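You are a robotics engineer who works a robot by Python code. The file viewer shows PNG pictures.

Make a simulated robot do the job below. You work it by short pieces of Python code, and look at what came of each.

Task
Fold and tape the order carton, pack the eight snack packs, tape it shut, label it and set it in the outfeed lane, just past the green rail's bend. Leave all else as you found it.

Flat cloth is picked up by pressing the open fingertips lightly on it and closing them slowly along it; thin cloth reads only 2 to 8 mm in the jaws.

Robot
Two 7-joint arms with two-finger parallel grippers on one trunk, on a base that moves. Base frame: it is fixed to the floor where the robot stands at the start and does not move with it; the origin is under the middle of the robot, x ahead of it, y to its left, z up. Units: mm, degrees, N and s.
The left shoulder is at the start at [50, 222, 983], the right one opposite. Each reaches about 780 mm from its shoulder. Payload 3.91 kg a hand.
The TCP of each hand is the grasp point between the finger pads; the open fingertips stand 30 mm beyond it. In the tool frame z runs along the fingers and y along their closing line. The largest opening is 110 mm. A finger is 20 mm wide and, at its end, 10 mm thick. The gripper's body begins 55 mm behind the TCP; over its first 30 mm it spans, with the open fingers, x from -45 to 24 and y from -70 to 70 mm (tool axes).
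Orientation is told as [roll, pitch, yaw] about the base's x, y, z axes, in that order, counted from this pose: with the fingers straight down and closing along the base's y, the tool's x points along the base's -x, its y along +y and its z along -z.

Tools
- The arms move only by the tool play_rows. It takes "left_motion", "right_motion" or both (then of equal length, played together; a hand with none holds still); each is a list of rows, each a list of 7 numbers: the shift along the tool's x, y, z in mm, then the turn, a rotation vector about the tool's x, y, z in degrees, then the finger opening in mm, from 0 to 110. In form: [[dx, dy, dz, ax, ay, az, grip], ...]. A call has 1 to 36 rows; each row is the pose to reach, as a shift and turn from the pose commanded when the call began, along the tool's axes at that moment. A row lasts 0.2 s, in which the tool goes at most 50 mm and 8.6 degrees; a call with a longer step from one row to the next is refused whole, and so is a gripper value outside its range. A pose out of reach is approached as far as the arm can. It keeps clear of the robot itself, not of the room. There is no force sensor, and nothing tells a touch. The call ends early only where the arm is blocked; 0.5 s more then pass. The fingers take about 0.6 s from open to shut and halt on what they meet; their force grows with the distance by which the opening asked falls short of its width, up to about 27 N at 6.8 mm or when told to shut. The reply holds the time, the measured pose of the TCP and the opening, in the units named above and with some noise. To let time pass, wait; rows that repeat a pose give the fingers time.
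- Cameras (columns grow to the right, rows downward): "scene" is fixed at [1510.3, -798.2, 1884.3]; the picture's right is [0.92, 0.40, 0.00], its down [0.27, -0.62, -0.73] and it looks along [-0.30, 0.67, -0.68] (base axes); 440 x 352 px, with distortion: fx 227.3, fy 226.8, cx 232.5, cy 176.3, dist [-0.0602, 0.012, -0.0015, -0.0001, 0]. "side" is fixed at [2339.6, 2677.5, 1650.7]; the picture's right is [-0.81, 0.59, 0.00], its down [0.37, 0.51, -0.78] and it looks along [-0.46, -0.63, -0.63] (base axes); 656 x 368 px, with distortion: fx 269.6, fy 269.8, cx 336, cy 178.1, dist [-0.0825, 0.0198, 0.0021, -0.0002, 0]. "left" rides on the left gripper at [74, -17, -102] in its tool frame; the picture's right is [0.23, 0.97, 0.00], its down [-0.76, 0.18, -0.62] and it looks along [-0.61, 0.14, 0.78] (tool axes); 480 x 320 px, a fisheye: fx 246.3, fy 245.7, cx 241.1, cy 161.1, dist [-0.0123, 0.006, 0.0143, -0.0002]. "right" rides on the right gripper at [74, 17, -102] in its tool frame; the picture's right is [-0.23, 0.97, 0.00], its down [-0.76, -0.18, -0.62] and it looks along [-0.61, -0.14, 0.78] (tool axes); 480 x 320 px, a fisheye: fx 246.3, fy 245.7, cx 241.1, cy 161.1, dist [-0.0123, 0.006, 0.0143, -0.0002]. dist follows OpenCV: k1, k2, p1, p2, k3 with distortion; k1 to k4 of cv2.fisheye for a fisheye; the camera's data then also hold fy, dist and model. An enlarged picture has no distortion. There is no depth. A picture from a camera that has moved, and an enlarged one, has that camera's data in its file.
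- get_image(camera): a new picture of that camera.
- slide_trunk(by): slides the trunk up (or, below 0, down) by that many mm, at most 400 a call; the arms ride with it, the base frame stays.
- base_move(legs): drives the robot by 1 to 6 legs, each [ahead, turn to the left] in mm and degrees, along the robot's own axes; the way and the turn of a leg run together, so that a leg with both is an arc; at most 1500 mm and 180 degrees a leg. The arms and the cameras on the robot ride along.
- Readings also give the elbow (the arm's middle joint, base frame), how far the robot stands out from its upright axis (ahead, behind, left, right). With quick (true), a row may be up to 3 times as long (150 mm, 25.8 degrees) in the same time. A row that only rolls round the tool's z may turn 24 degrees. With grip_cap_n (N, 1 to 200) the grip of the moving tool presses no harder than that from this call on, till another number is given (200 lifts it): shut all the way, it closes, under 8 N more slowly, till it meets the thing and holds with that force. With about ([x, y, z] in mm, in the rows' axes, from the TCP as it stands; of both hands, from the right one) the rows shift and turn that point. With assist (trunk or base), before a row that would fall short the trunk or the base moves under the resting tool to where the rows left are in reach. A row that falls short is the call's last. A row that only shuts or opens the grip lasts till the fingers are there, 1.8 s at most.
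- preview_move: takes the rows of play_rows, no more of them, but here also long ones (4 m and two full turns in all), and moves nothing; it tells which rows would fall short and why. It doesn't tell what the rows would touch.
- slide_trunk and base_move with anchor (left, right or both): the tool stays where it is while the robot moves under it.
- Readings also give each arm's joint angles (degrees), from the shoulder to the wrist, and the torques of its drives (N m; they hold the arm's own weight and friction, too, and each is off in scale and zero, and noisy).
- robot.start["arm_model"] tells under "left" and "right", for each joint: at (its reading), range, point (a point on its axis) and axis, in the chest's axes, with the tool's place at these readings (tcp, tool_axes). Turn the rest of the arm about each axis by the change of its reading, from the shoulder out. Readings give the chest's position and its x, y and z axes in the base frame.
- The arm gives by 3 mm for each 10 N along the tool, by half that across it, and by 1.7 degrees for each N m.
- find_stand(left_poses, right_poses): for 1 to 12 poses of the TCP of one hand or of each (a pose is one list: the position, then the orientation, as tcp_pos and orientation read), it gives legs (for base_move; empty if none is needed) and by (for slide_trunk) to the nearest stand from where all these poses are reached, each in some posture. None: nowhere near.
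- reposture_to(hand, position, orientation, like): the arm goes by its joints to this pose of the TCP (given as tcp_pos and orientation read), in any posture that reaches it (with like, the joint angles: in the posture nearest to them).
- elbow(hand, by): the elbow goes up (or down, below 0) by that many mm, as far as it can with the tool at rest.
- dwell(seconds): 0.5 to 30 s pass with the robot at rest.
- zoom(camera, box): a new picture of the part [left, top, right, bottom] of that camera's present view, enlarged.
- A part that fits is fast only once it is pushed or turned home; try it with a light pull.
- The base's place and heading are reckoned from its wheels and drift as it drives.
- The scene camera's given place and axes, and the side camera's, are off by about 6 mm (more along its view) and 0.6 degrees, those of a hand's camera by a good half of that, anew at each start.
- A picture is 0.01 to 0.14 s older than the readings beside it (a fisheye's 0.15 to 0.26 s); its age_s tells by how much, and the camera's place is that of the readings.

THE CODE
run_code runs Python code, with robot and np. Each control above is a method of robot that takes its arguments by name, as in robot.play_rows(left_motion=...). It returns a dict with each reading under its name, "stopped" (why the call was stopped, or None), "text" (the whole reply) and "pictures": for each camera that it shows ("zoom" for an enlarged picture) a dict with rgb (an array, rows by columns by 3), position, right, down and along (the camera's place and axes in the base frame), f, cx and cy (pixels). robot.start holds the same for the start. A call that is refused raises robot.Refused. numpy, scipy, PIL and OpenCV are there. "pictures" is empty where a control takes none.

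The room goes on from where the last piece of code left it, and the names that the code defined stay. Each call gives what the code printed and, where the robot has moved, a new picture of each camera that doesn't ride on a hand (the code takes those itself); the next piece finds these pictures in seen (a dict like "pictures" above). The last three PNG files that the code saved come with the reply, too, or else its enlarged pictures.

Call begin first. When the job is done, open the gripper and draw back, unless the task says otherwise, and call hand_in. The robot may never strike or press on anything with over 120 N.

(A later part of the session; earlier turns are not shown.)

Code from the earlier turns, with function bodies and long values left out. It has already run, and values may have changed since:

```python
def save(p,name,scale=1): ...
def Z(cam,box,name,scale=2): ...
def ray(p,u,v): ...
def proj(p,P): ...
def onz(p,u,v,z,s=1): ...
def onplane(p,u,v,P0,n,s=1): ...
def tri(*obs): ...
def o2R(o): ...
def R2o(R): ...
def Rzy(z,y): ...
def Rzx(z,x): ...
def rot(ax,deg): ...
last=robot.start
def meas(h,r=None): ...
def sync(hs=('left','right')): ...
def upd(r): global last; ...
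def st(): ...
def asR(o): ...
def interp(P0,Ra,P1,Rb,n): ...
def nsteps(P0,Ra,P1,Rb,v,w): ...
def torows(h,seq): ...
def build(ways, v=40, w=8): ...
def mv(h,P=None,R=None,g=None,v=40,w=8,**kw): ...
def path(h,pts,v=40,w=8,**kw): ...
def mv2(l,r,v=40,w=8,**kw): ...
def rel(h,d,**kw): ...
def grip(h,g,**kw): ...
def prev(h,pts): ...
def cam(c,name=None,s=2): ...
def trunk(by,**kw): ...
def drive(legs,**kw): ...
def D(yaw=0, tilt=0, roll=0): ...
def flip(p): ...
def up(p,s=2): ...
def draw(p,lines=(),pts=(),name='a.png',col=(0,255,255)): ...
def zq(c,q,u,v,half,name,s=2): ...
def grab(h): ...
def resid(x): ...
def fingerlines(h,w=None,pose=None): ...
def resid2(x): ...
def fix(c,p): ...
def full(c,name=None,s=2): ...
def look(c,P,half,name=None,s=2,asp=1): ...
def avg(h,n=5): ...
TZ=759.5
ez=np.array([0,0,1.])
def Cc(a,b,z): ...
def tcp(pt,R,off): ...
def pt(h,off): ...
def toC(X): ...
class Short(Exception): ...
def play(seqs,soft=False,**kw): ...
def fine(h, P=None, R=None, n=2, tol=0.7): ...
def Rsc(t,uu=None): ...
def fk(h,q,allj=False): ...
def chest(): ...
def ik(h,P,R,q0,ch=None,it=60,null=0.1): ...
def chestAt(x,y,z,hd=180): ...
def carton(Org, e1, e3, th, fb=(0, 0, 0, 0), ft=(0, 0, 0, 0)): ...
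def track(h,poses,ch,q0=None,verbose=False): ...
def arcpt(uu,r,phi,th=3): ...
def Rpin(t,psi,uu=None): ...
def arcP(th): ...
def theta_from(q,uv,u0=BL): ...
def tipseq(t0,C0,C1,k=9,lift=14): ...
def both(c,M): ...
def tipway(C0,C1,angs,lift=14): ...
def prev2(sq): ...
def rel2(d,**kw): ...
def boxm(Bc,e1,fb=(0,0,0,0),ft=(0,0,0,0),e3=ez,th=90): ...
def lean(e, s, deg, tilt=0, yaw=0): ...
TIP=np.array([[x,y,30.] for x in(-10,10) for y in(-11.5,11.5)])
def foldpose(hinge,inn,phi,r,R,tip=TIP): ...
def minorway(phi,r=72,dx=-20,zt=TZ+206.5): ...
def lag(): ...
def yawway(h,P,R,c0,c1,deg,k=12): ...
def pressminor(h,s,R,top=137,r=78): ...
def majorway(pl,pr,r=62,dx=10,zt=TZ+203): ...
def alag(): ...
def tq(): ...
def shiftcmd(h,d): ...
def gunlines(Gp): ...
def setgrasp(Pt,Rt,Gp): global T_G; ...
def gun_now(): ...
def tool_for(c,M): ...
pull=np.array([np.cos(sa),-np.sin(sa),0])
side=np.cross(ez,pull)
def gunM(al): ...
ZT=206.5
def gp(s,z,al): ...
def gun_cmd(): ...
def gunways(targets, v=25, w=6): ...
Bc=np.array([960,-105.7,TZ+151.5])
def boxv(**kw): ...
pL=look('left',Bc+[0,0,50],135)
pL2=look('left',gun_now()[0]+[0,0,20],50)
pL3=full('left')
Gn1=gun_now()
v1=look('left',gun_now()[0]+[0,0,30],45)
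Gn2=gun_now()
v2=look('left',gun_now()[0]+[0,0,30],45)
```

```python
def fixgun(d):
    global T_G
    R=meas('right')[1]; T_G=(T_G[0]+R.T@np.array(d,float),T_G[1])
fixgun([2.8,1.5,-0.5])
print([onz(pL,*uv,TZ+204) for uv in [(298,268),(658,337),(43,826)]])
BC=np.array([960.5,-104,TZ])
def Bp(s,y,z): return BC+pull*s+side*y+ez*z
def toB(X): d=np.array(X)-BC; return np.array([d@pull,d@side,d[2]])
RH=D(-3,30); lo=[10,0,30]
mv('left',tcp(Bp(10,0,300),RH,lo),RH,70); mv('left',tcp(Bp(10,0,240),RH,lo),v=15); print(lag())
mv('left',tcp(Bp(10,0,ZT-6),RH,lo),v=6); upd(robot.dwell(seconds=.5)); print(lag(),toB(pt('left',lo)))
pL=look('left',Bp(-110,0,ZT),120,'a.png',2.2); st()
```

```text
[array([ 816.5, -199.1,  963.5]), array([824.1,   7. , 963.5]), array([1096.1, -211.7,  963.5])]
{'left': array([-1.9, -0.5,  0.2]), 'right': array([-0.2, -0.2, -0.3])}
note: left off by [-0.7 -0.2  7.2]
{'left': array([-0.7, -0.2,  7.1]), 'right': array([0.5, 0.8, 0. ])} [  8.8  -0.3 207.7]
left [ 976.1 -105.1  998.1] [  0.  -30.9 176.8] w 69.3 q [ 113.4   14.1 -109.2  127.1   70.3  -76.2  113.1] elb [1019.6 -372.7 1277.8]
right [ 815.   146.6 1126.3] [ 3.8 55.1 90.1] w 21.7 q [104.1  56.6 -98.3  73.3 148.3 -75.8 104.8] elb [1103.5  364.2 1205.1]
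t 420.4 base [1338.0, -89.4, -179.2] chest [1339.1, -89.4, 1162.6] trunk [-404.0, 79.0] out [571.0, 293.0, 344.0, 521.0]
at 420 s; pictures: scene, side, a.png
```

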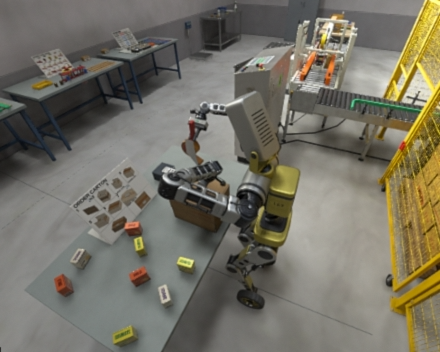

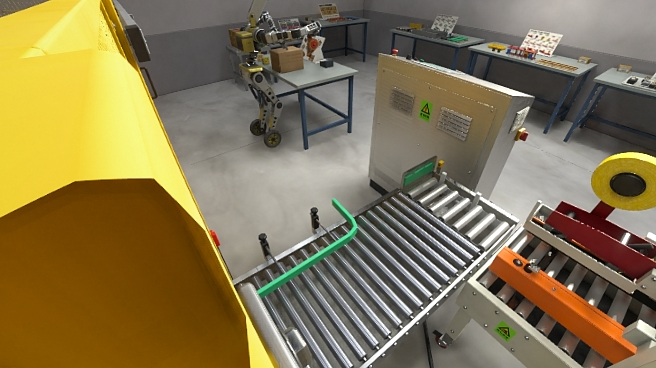

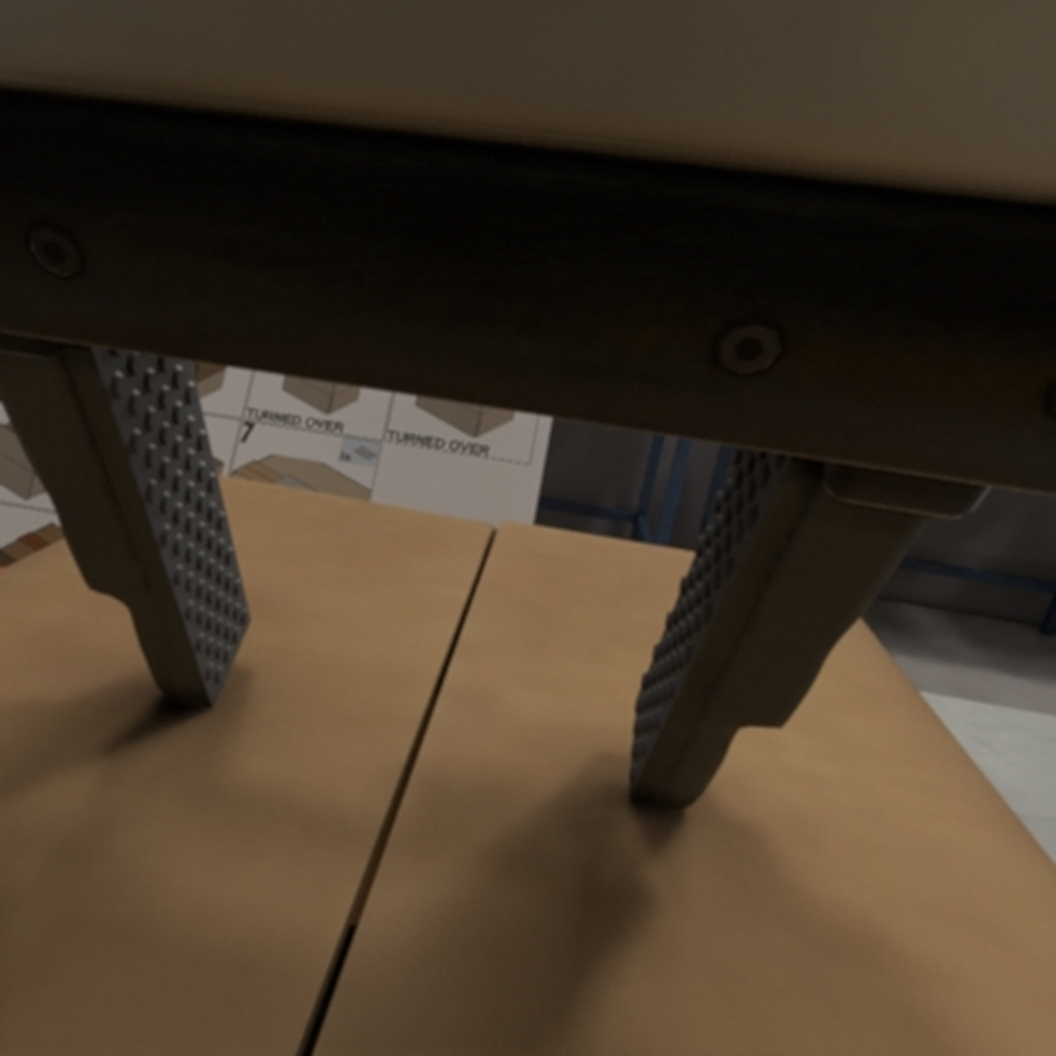

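```python
a=onz(pL,495,526,TZ+207); b=onz(pL,306,1050,TZ+207); print(a,b,toB(a),toB(b),np.degrees(np.arctan2(a[1]-b[1],b[0]-a[0])))
sa=np.radians(2.7); pull=np.array([np.cos(sa),-np.sin(sa),0]); side=np.cross(ez,pull); BC=np.array([960.2,-102.5,TZ]); ZT=207
print(toB(a),toB(b))
def gmove(tg,v=25,w=6,check=True,**kw):
    sq={'right':gunways([(Bp(s,y,z),gunM(al)) for s,y,z,al in tg],v,w)}
    if check and len(sq['right'])<=36:
        r=robot.preview_move(right_motion=torows('right',sq['right']))
        if 'every row' not in r['text']: print(r['text']); raise Short()
    return play(sq,**kw)
def ginfo():
    c,M=gun_now(); cc,Mc=gun_cmd(); print('roller',toB(c),'cmd',toB(cc),'alpha %.1f'%np.degrees(np.arctan2(M[2,0],M[:,0]@pull)),'w',last['right_width'],'L',toB(pt('left',lo)),'q',np.round(last['right_joint angles']))
gmove([(-175,200,175,90),(-175,0,160,90)]); upd(robot.dwell(seconds=.5)); ginfo()
q=full('left'); draw(q,gunlines(gun_now()),name='a.png')
look('side',Bp(-140,0,200),20,'b.png',1.5,asp=1.7); look('scene',Bp(-140,0,200),32,'c.png',2,asp=1.25)
```

```text
[833.  -96.1 966.5] [1026.8 -107.9  966.5] [-127.8    1.2  207. ] [ 66.4  -0.4 207. ] 3.4781312225955645
[-127.4    0.4  207. ] [ 66.8  -2.3 207. ]
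roller [-174.5    1.5  159.9] cmd [-175.   -0.  160.] alpha 89.8 w 21.7 L [  9.3  -1.6 207.7] q [ 96.  22. -89.  58. 138. -63. 120.]
at 424 s; pictures: scene, side, a.png, b.png, c.png
```

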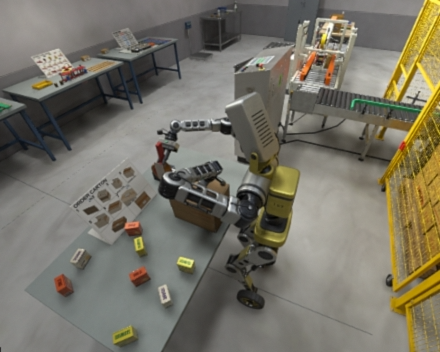

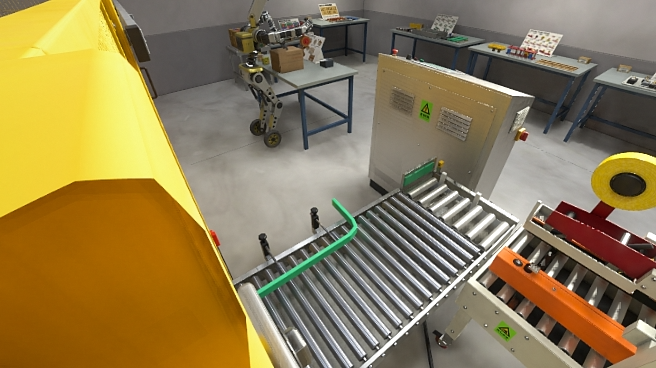

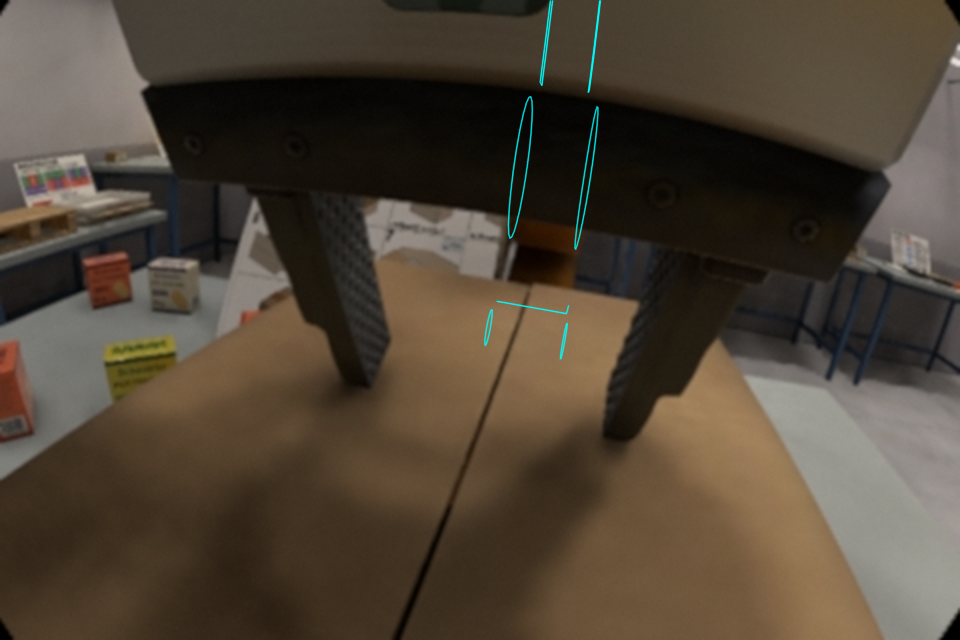

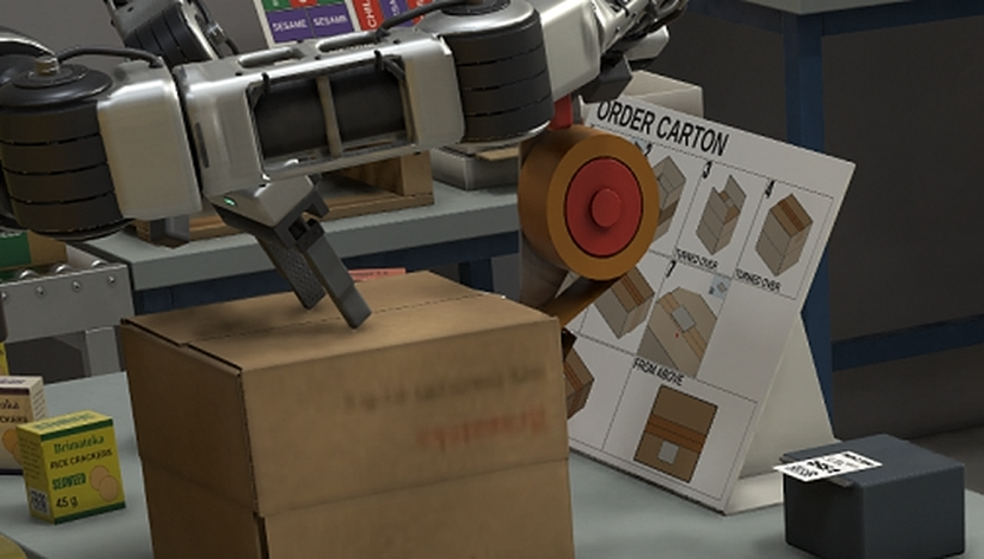

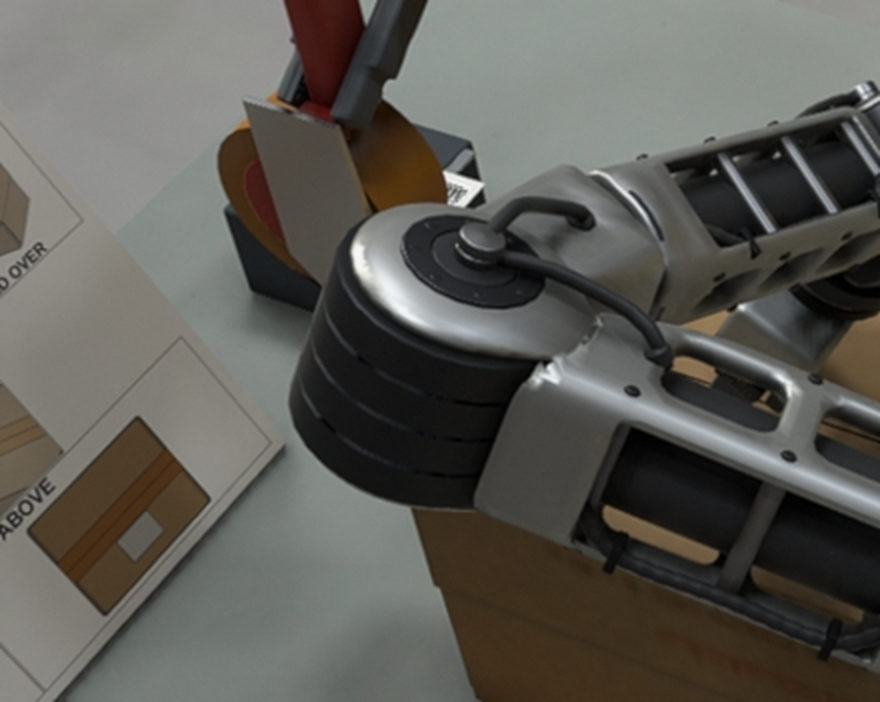

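```python
gmove([(-161,-0.5,157,91)],v=6); ginfo()
for s in (-158,-156,-154,-152,-150,-148):
    gmove([(s,-0.5,157,91)],v=3,check=False); ginfo()
    if toB(gun_cmd()[0])[0]-toB(gun_now()[0])[0]>3.5: break
print(alag())
q=full('left','a.png'); look('side',Bp(-140,0,200),20,'b.png',1.5,asp=1.7); look('right',gun_now()[0],70,'c.png')
```

```text
roller [-160.8   -2.1  158. ] cmd [-161.    -0.5  157. ] alpha 90.8 w 21.7 L [  9.3  -1.6 207.7] q [ 96.  24. -89.  62. 138. -62. 122.]
roller [-157.8   -1.8  157.2] cmd [-158.    -0.5  157. ] alpha 90.8 w 21.7 L [  9.3  -1.6 207.7] q [ 96.  24. -89.  63. 138. -61. 123.]
roller [-156.4   -1.8  158.2] cmd [-156.    -0.5  157. ] alpha 90.8 w 21.7 L [  9.3  -1.6 207.7] q [ 96.  25. -89.  63. 138. -61. 123.]
roller [-153.9   -0.3  158.4] cmd [-154.    -0.5  157. ] alpha 90.8 w 21.7 L [  9.3  -1.6 207.7] q [ 96.  25. -89.  64. 138. -60. 123.]
roller [-152.8   -0.6  157.3] cmd [-152.    -0.5  157. ] alpha 90.8 w 21.7 L [  9.3  -1.6 207.7] q [ 96.  25. -89.  65. 138. -60. 124.]
roller [-153.    -1.1  157.5] cmd [-150.    -0.5  157. ] alpha 90.2 w 21.7 L [  9.3  -1.6 207.7] q [ 96.  26. -89.  66. 137. -60. 124.]
roller [-153.1   -0.1  158.1] cmd [-148.    -0.5  157. ] alpha 90.1 w 21.7 L [  9.3  -1.6 207.7] q [ 96.  26. -89.  67. 137. -59. 124.]
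{'left': array([-0. ,  0.9, -0.1]), 'right': array([ 0. ,  0.9, -0.1])}
at 428 s; pictures: scene, side, a.png, b.png, c.png
```

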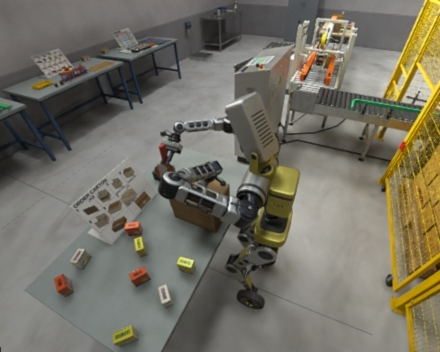

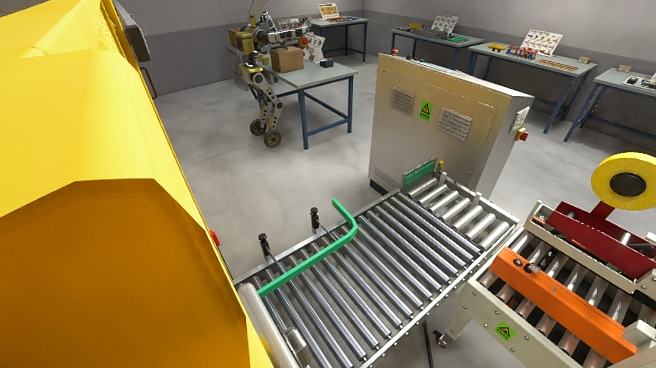

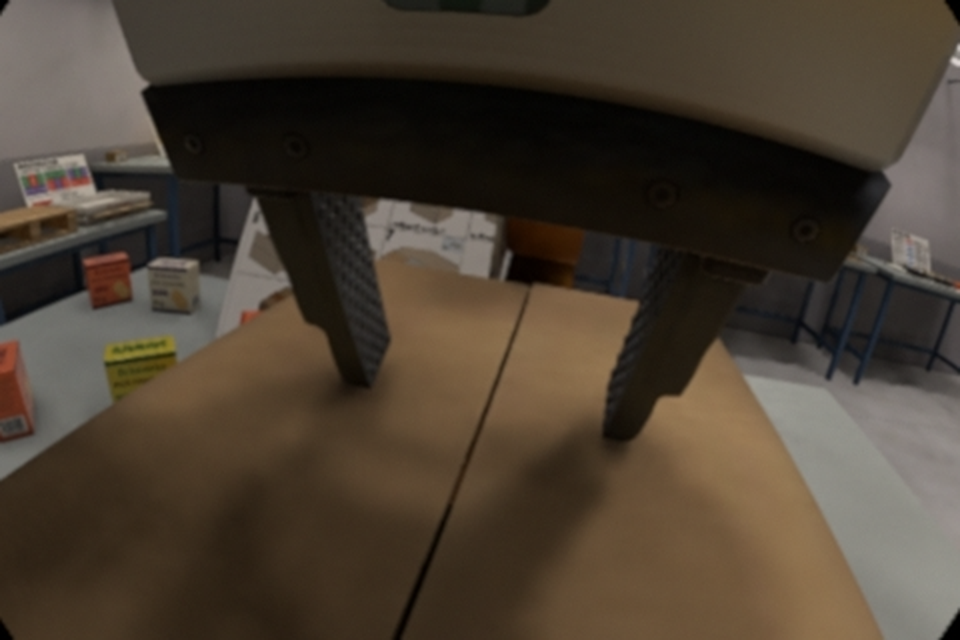

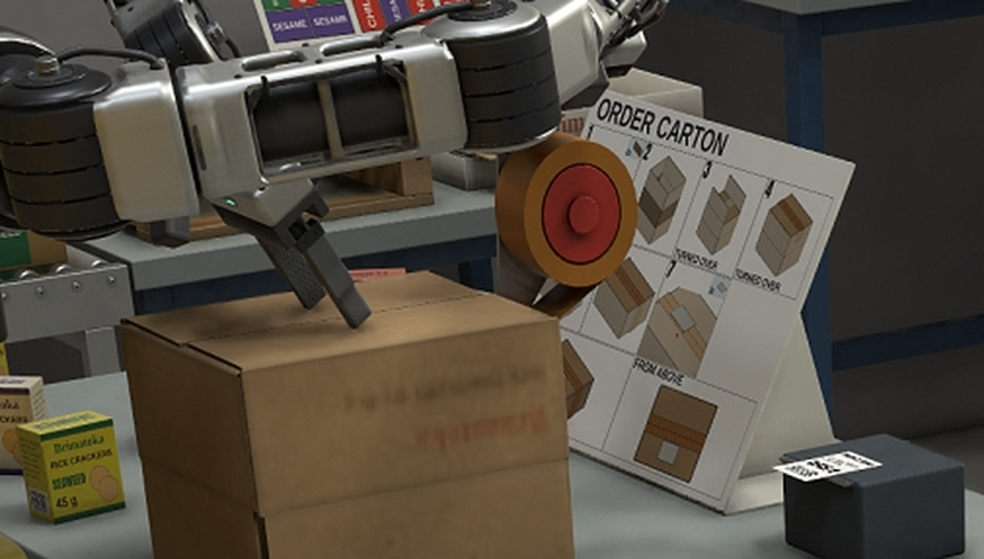

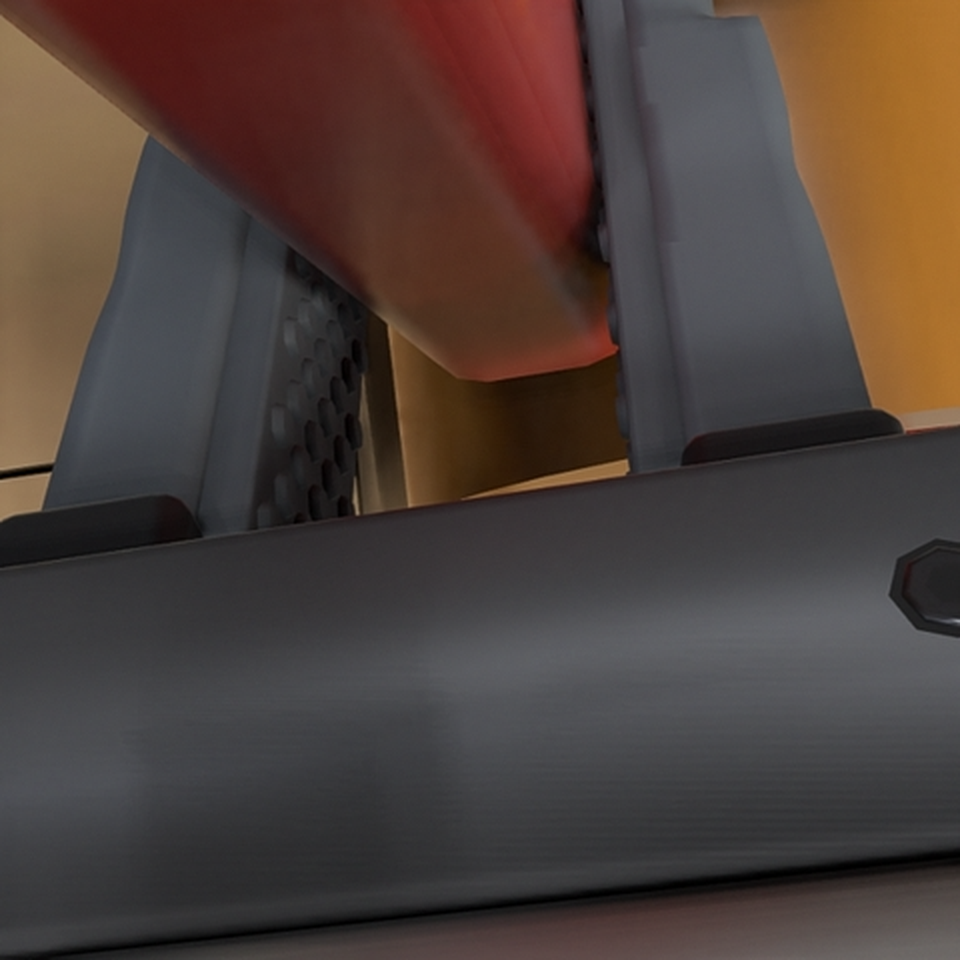

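```python
for s in (-145,-142):
    gmove([(s,-0.5,157,91)],v=3,check=False); ginfo(); print(alag()['right'])
upd(robot.dwell(seconds=1))
gmove([(-142,-0.5,185,91)],v=4,check=False); ginfo(); print(alag()['right'],tq()['right'])
q=full('left','a.png'); look('side',Bp(-140,0,200),20,'b.png',1.5,asp=1.7)
```

```text
roller [-151.5   -0.6  157.3] cmd [-145.    -0.5  157. ] alpha 89.4 w 21.7 L [  9.3  -1.6 207.7] q [ 96.  27. -89.  68. 136. -58. 124.]
[-0.   1.6 -0. ]
roller [-150.7   -1.4  157.1] cmd [-142.    -0.5  157. ] alpha 89.0 w 22.3 L [  9.3  -1.6 207.7] q [ 96.  28. -89.  70. 136. -57. 125.]
[-0.   2.  -0.2]
roller [-150.1    0.5  185.1] cmd [-142.    -0.5  185. ] alpha 89.3 w 22.2 L [  9.3  -1.6 207.7] q [ 99.  26. -88.  68. 136. -60. 126.]
[ 0.1  1.7 -0. ] [16.7 -0.4  8.5  0.4  2.3 -0.2  0.7]
at 432 s; pictures: scene, side, a.png, b.png
```

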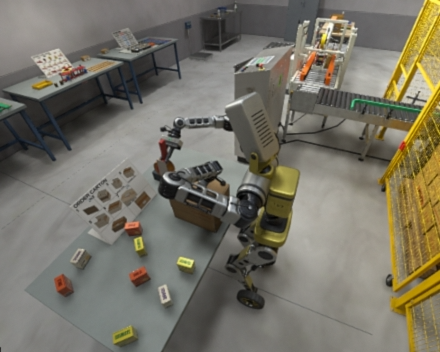

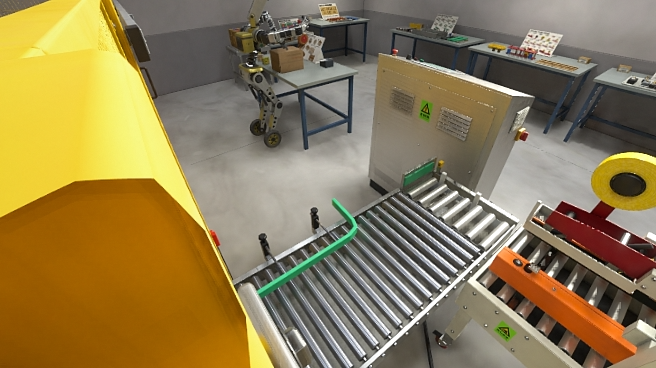

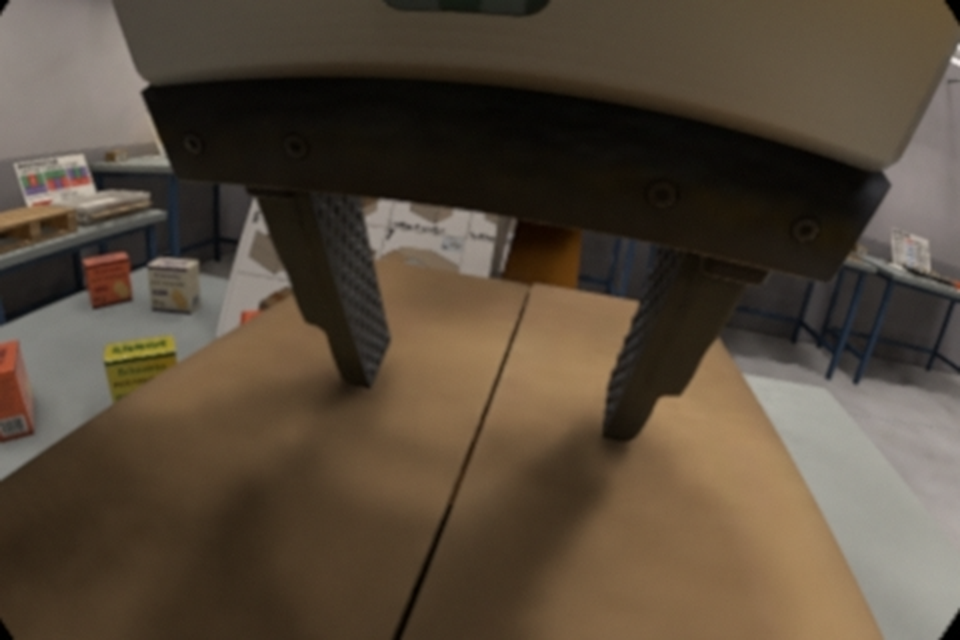

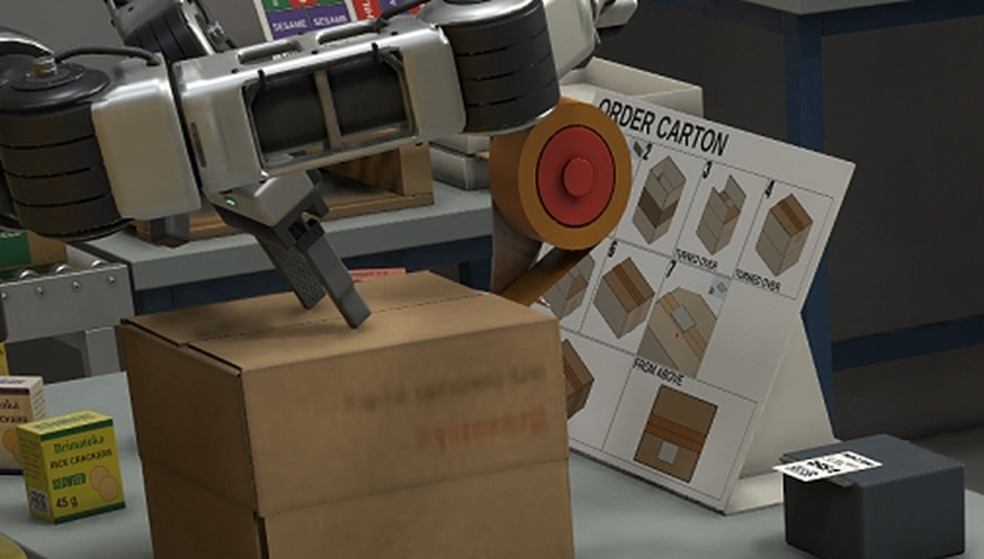

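```python
gmove([(-152,-0.5,185,91)],v=3,check=False); ginfo()
mv('left',tcp(Bp(10,0,225),RH,lo),v=6); mv('left',tcp(Bp(10,0,290),RH,lo),v=15)
path('left',[([930,-290,1060],D(-40,20)),([785,-290,960],D(-100,28),110)]); upd(robot.dwell(seconds=.5)); ginfo()
q=look('left',Bp(-145,0,175),45,'a.png'); full('left','b.png')
```

```text
roller [-151.8   -0.9  186.3] cmd [-152.    -0.5  185. ] alpha 91.1 w 21.9 L [  9.3  -1.6 207.7] q [ 98.  24. -87.  63. 137. -63. 126.]
roller [-151.9   -0.6  185.1] cmd [-152.    -0.5  185. ] alpha 91.2 w 21.8 L [-165.5 -191.7  169. ] q [ 98.  25. -88.  64. 137. -63. 126.]
at 439 s; pictures: scene, side, a.png, b.png
```

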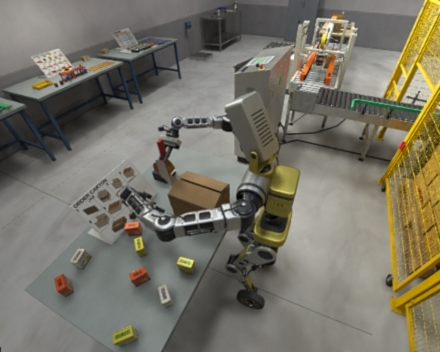

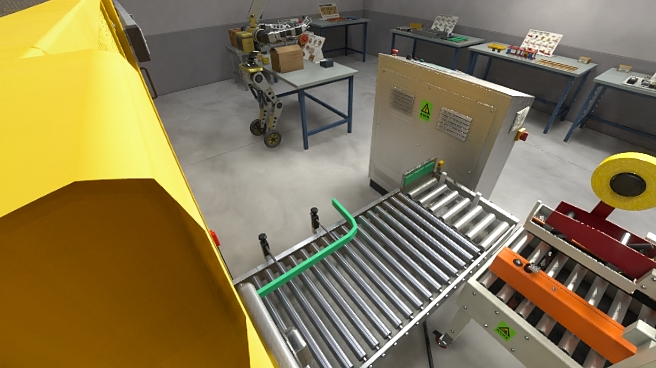

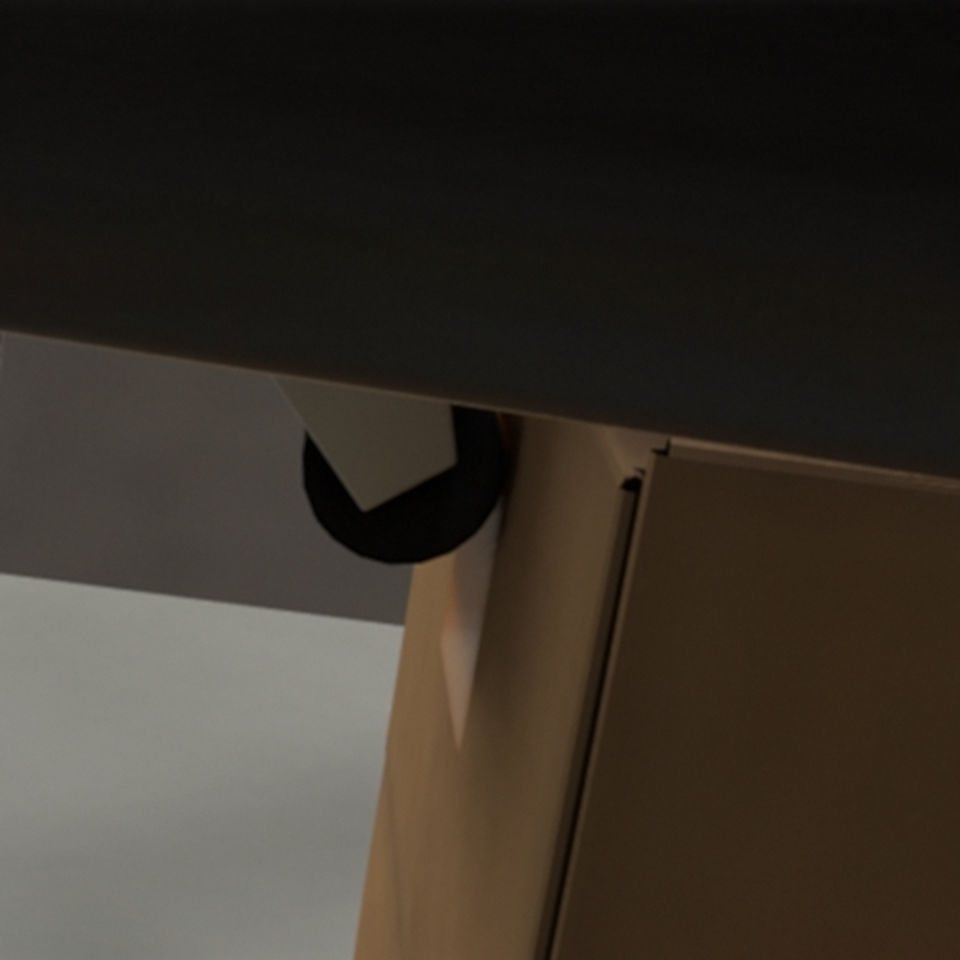

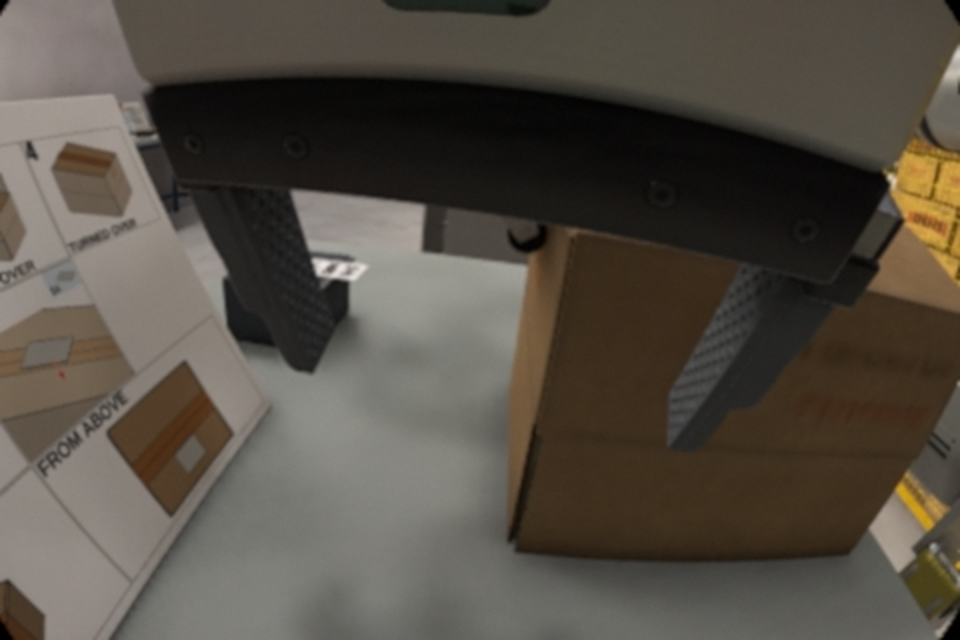

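```python
print(toB(onplane(q,460,750,Bp(-141.5,0,0),pull)),toB(onplane(q,440,645,Bp(-141.5,0,0),pull)), 'corner',toB(onplane(q,668,440,Bp(0,-102,0),side)),toB(onplane(q,630,484,Bp(0,-100,0),side)), 'roller',toB(onplane(q,403,464,Bp(0,-26,0),side)))
path('left',[([930,-290,1060],D(-40,20),70),(tcp(Bp(20,0,295),RH,lo),RH,70)]); mv('left',tcp(Bp(20,0,240),RH,lo),v=15)
mv('left',tcp(Bp(20,0,ZT-8),RH,lo),v=6); print(toB(pt('left',lo)))
gmove([(-143,-0.5,185,91),(-143,-0.5,200,91)],v=3,check=False); ginfo()
for ps in (165,150,135,120,105,90):
    a=np.radians(ps); gmove([(-140+3*np.cos(a),-0.5,205+8*np.sin(a),91)],v=2,check=False); ginfo()
gmove([(-125,-0.5,213,90)],v=3,check=False); ginfo()
look('left',Bp(-120,0,ZT),50,'a.png'); look('side',Bp(-140,0,200),20,'b.png',1.5,asp=1.7)
```

```text
[-141.5  -33.9  154.8] [-141.5   19.2  150.6] corner [-135.6 -102.   208.3] [-137.7 -100.   203.8] roller [-152.8  -26.   185.5]
note: left off by [ 1.2 -0.1  9.3]
[ 20.6  -0.  208.4]
roller [-149.4   -0.9  199.9] cmd [-143.    -0.5  200. ] alpha 89.1 w 21.8 L [ 20.6  -0.  208.4] q [100.  26. -87.  67. 136. -62. 127.]
roller [-149.3   -1.7  207.2] cmd [-142.9   -0.5  207.1] alpha 89.3 w 21.8 L [ 20.6  -0.  208.4] q [100.  26. -86.  66. 136. -63. 128.]
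roller [-147.7   -0.6  211.6] cmd [-142.6   -0.5  209. ] alpha 89.4 w 21.8 L [ 20.6  -0.  208.4] q [101.  26. -86.  66. 136. -63. 128.]
roller [-146.7   -0.4  212. ] cmd [-142.1   -0.5  210.7] alpha 89.7 w 21.8 L [ 20.6  -0.  208.4] q [101.  26. -86.  66. 136. -63. 128.]
roller [-146.2    0.1  212.4] cmd [-141.5   -0.5  211.9] alpha 89.9 w 21.8 L [ 20.6  -0.  208.4] q [101.  26. -86.  66. 137. -63. 128.]
roller [-145.3   -1.1  213.6] cmd [-140.8   -0.5  212.7] alpha 89.7 w 21.8 L [ 20.6  -0.  208.4] q [101.  26. -86.  66. 136. -63. 128.]
roller [-145.3   -2.   215.2] cmd [-140.    -0.5  213. ] alpha 89.6 w 21.8 L [ 20.7  -0.  208.4] q [102.  26. -88.  66. 138. -62. 128.]
note: right off by [-3.5  0.1  5.1]
roller [-137.1   -2.4  216.9] cmd [-125.    -0.5  213. ] alpha 87.5 w 23.1 L [ 20.7   0.1 208.4] q [103.  29. -88.  74. 136. -58. 130.]
at 452 s; pictures: scene, side, a.png, b.png
```

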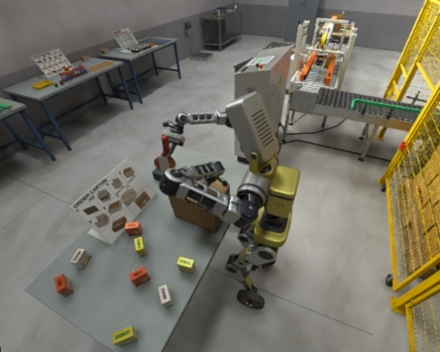

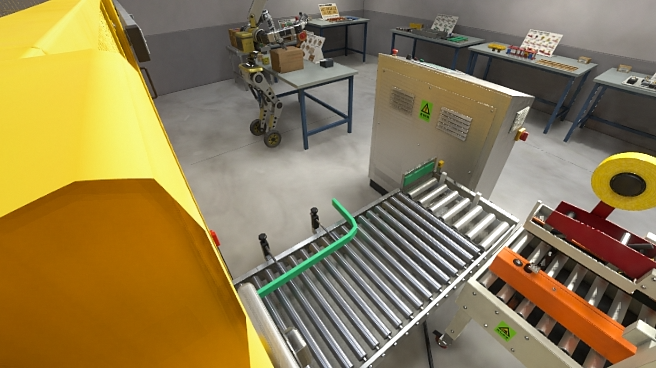

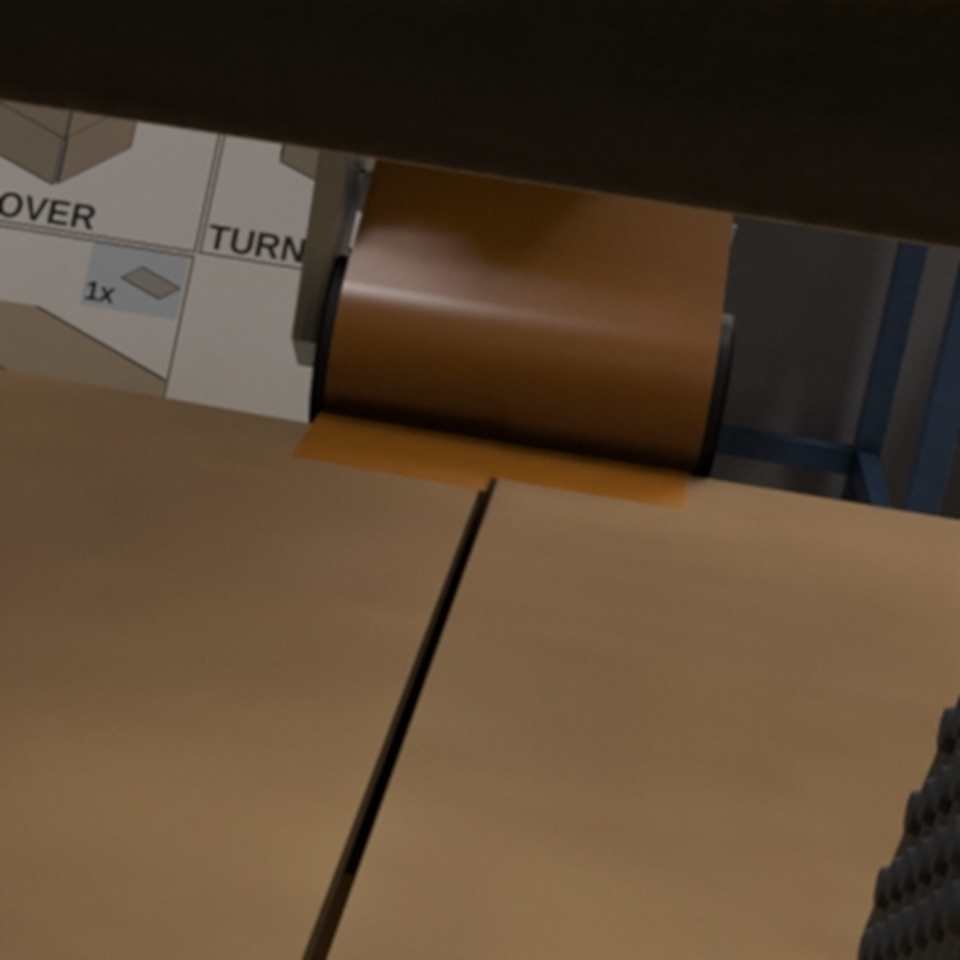

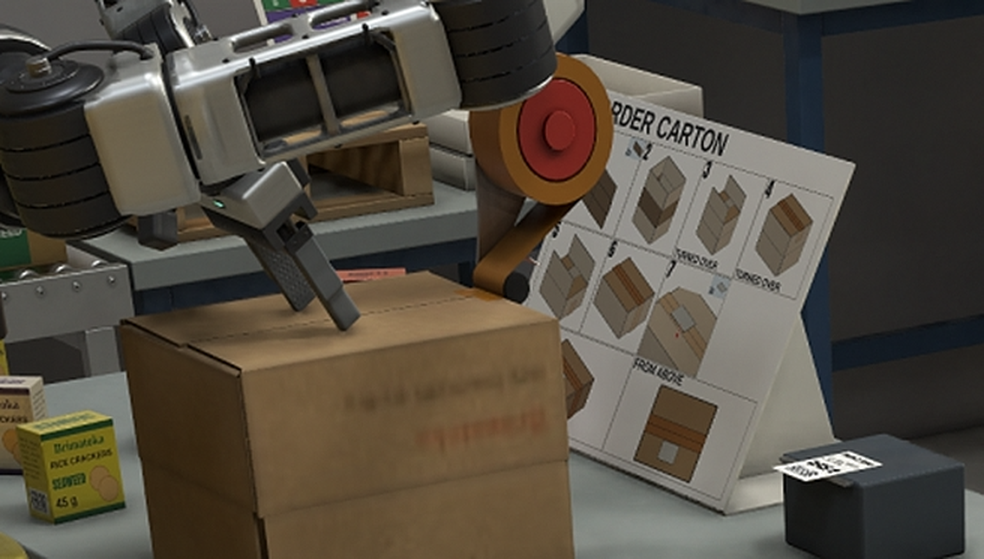

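```python
gmove([(-131,-0.5,214,90)],v=3,check=False); ginfo()
gmove([(-131,-0.5,218,90)],v=2,check=False); ginfo()
gmove([(-120,-0.5,218,89)],v=3,check=False); ginfo()
gmove([(-105,-0.5,217,87)],v=3,check=False); ginfo(); print(alag())
q=look('left',Bp(-110,0,ZT),50); draw(q,gunlines(gun_now()),name='a.png'); look('side',Bp(-120,0,200),14,'b.png',1.5,asp=1.7)
```

```text
roller [-136.6   -1.8  216.5] cmd [-131.    -0.5  214. ] alpha 88.5 w 23.1 L [ 20.7   0.1 208.4] q [103.  28. -88.  72. 137. -60. 130.]
roller [-134.3   -1.   219.6] cmd [-131.    -0.5  218. ] alpha 89.0 w 23.1 L [ 20.7   0.1 208.4] q [103.  28. -88.  71. 137. -61. 130.]
note: right off by [ 1.3 -0.7  3.8]
roller [-117.1   -1.6  222. ] cmd [-120.    -0.5  218. ] alpha 89.4 w 22.0 L [ 20.6  -0.  208.4] q [104.  30. -88.  76. 137. -59. 133.]
note: right off by [ 3.1 -0.7  4.1]
roller [-101.6   -2.5  221.2] cmd [-105.    -0.5  217. ] alpha 87.1 w 22.0 L [ 20.6  -0.  208.4] q [105.  34. -88.  84. 134. -55. 136.]
{'left': array([ 0.1,  1.1, -0.4]), 'right': array([-0.4, -0.1, -0. ])}
at 457 s; pictures: scene, side, a.png, b.png
```

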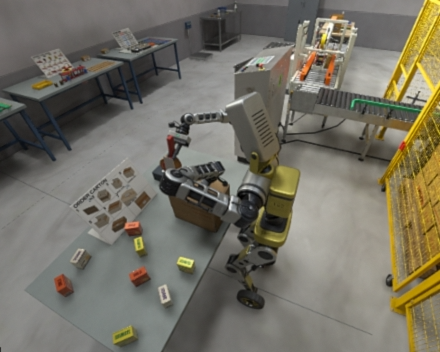

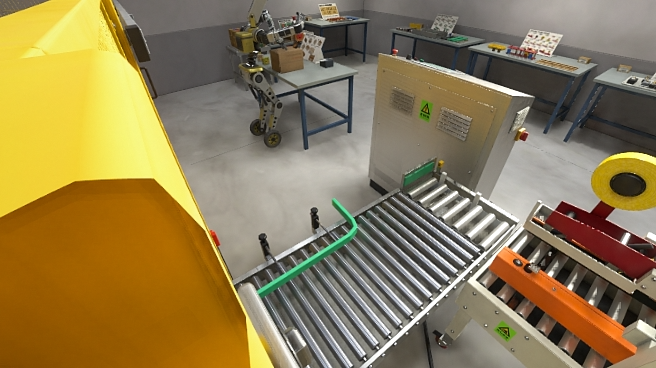

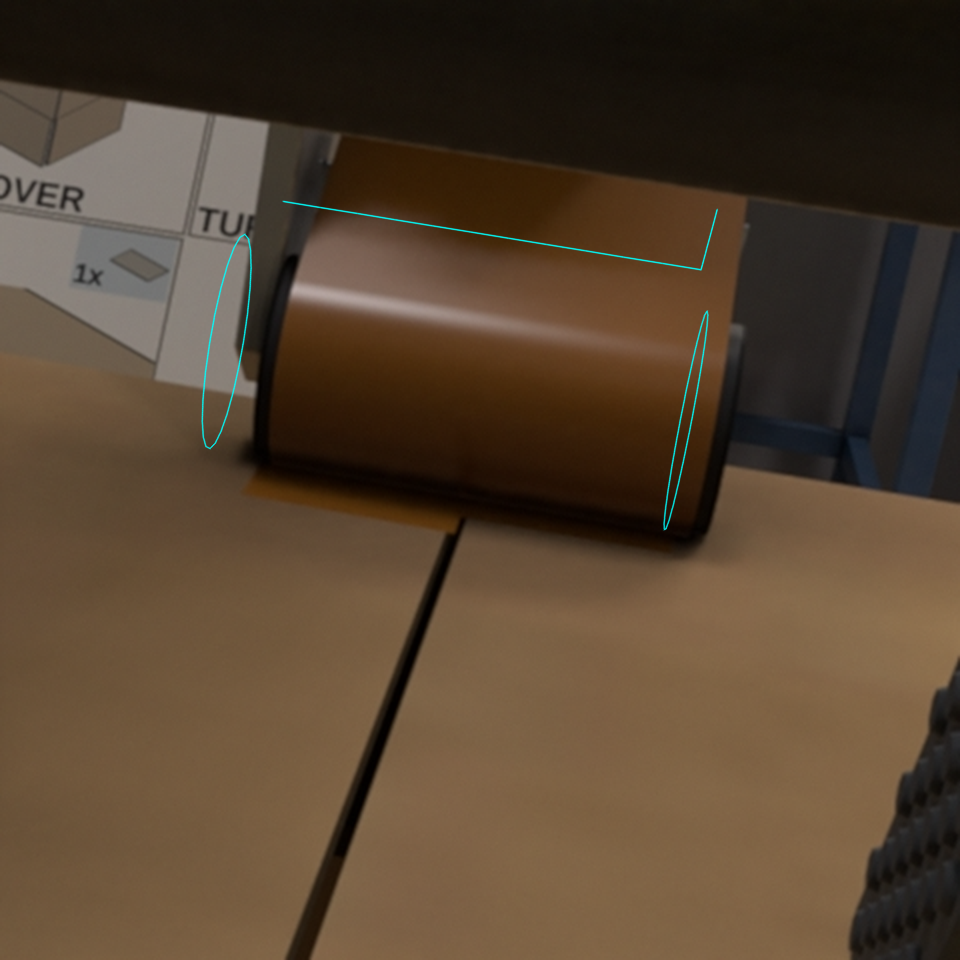

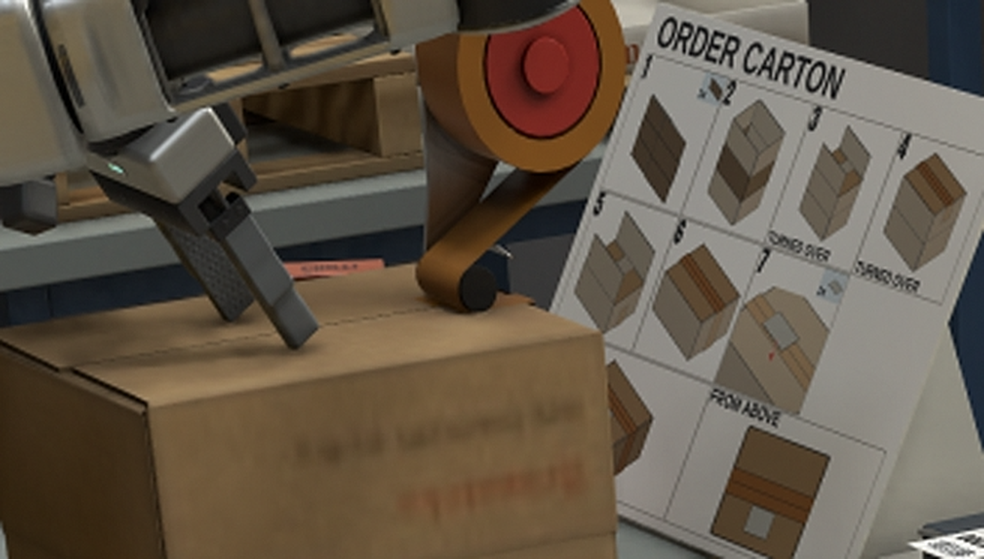

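```python
gmove([(-62,-2.5,216.5,85)],v=5); ginfo()
look('left',Bp(-70,0,ZT),60,'a.png')
mv('left',tcp(Bp(20,0,222),RH,lo),v=5); upd(robot.dwell(seconds=.5)); ginfo()
RK=lean(side,-1,30,15,-3)
def lowtip(R,P):  # TCP so that the lowest corner of the shut tip is at P
    cs=TIP@R.T; return np.array(P)-cs[np.argmin(cs[:,2])]
path('left',[(tcp(Bp(25,-30,245),RH,lo),RH,0),(lowtip(RK,Bp(40,-72,235)),RK,0)],v=20)
mv('left',lowtip(RK,Bp(40,-72,201)),v=6); print(lag()); ginfo()
full('left','c.png'); look('side',Bp(-60,0,200),18,'b.png',1.5,asp=1.7); st()
```

```text
note: right off by [1.2 2.  4.2]
roller [-61.3  -1.2 220.7] cmd [-62.   -2.5 216.5] alpha 84.9 w 22.0 L [ 20.6  -0.  208.4] q [108.  39. -90.  99. 130. -48. 143.]
roller [-61.2  -5.  220.2] cmd [-62.   -2.5 216.5] alpha 85.1 w 22.0 L [ 21.4  -0.7 222.3] q [108.  39. -90.  99. 130. -48. 143.]
note: left off by [0.4 0.6 5.8]
{'left': array([0.4, 0.6, 5.8]), 'right': array([ 0.8, -1.1,  3.6])}
roller [-61.   -3.9 220.1] cmd [-62.   -2.5 216.5] alpha 85.0 w 22.0 L [ 40.2 -61.1 212.7] q [108.  39. -90.  99. 130. -48. 143.]
left [ 995.1 -181.4  999.4] [ -31.5  -13.5 -175. ] w 0.2 q [ 106.7   55.7 -110.2  136.9   80.7  -46.4   85.2] elb [1114.8 -551.6 1210.3]
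right [ 882.2  -98.  1176.4] [ 9.  54.9 94.9] w 22.0 q [107.7  39.  -90.5  98.8 130.3 -47.8 143.3] elb [1050.   299.8 1238. ]
t 464.9 base [1338.1, -89.4, -179.2] chest [1338.4, -90.2, 1165.0] trunk [-404.0, 79.0] out [507.0, 293.0, 522.0, 455.0]
at 465 s; pictures: scene, side, a.png, c.png, b.png
```

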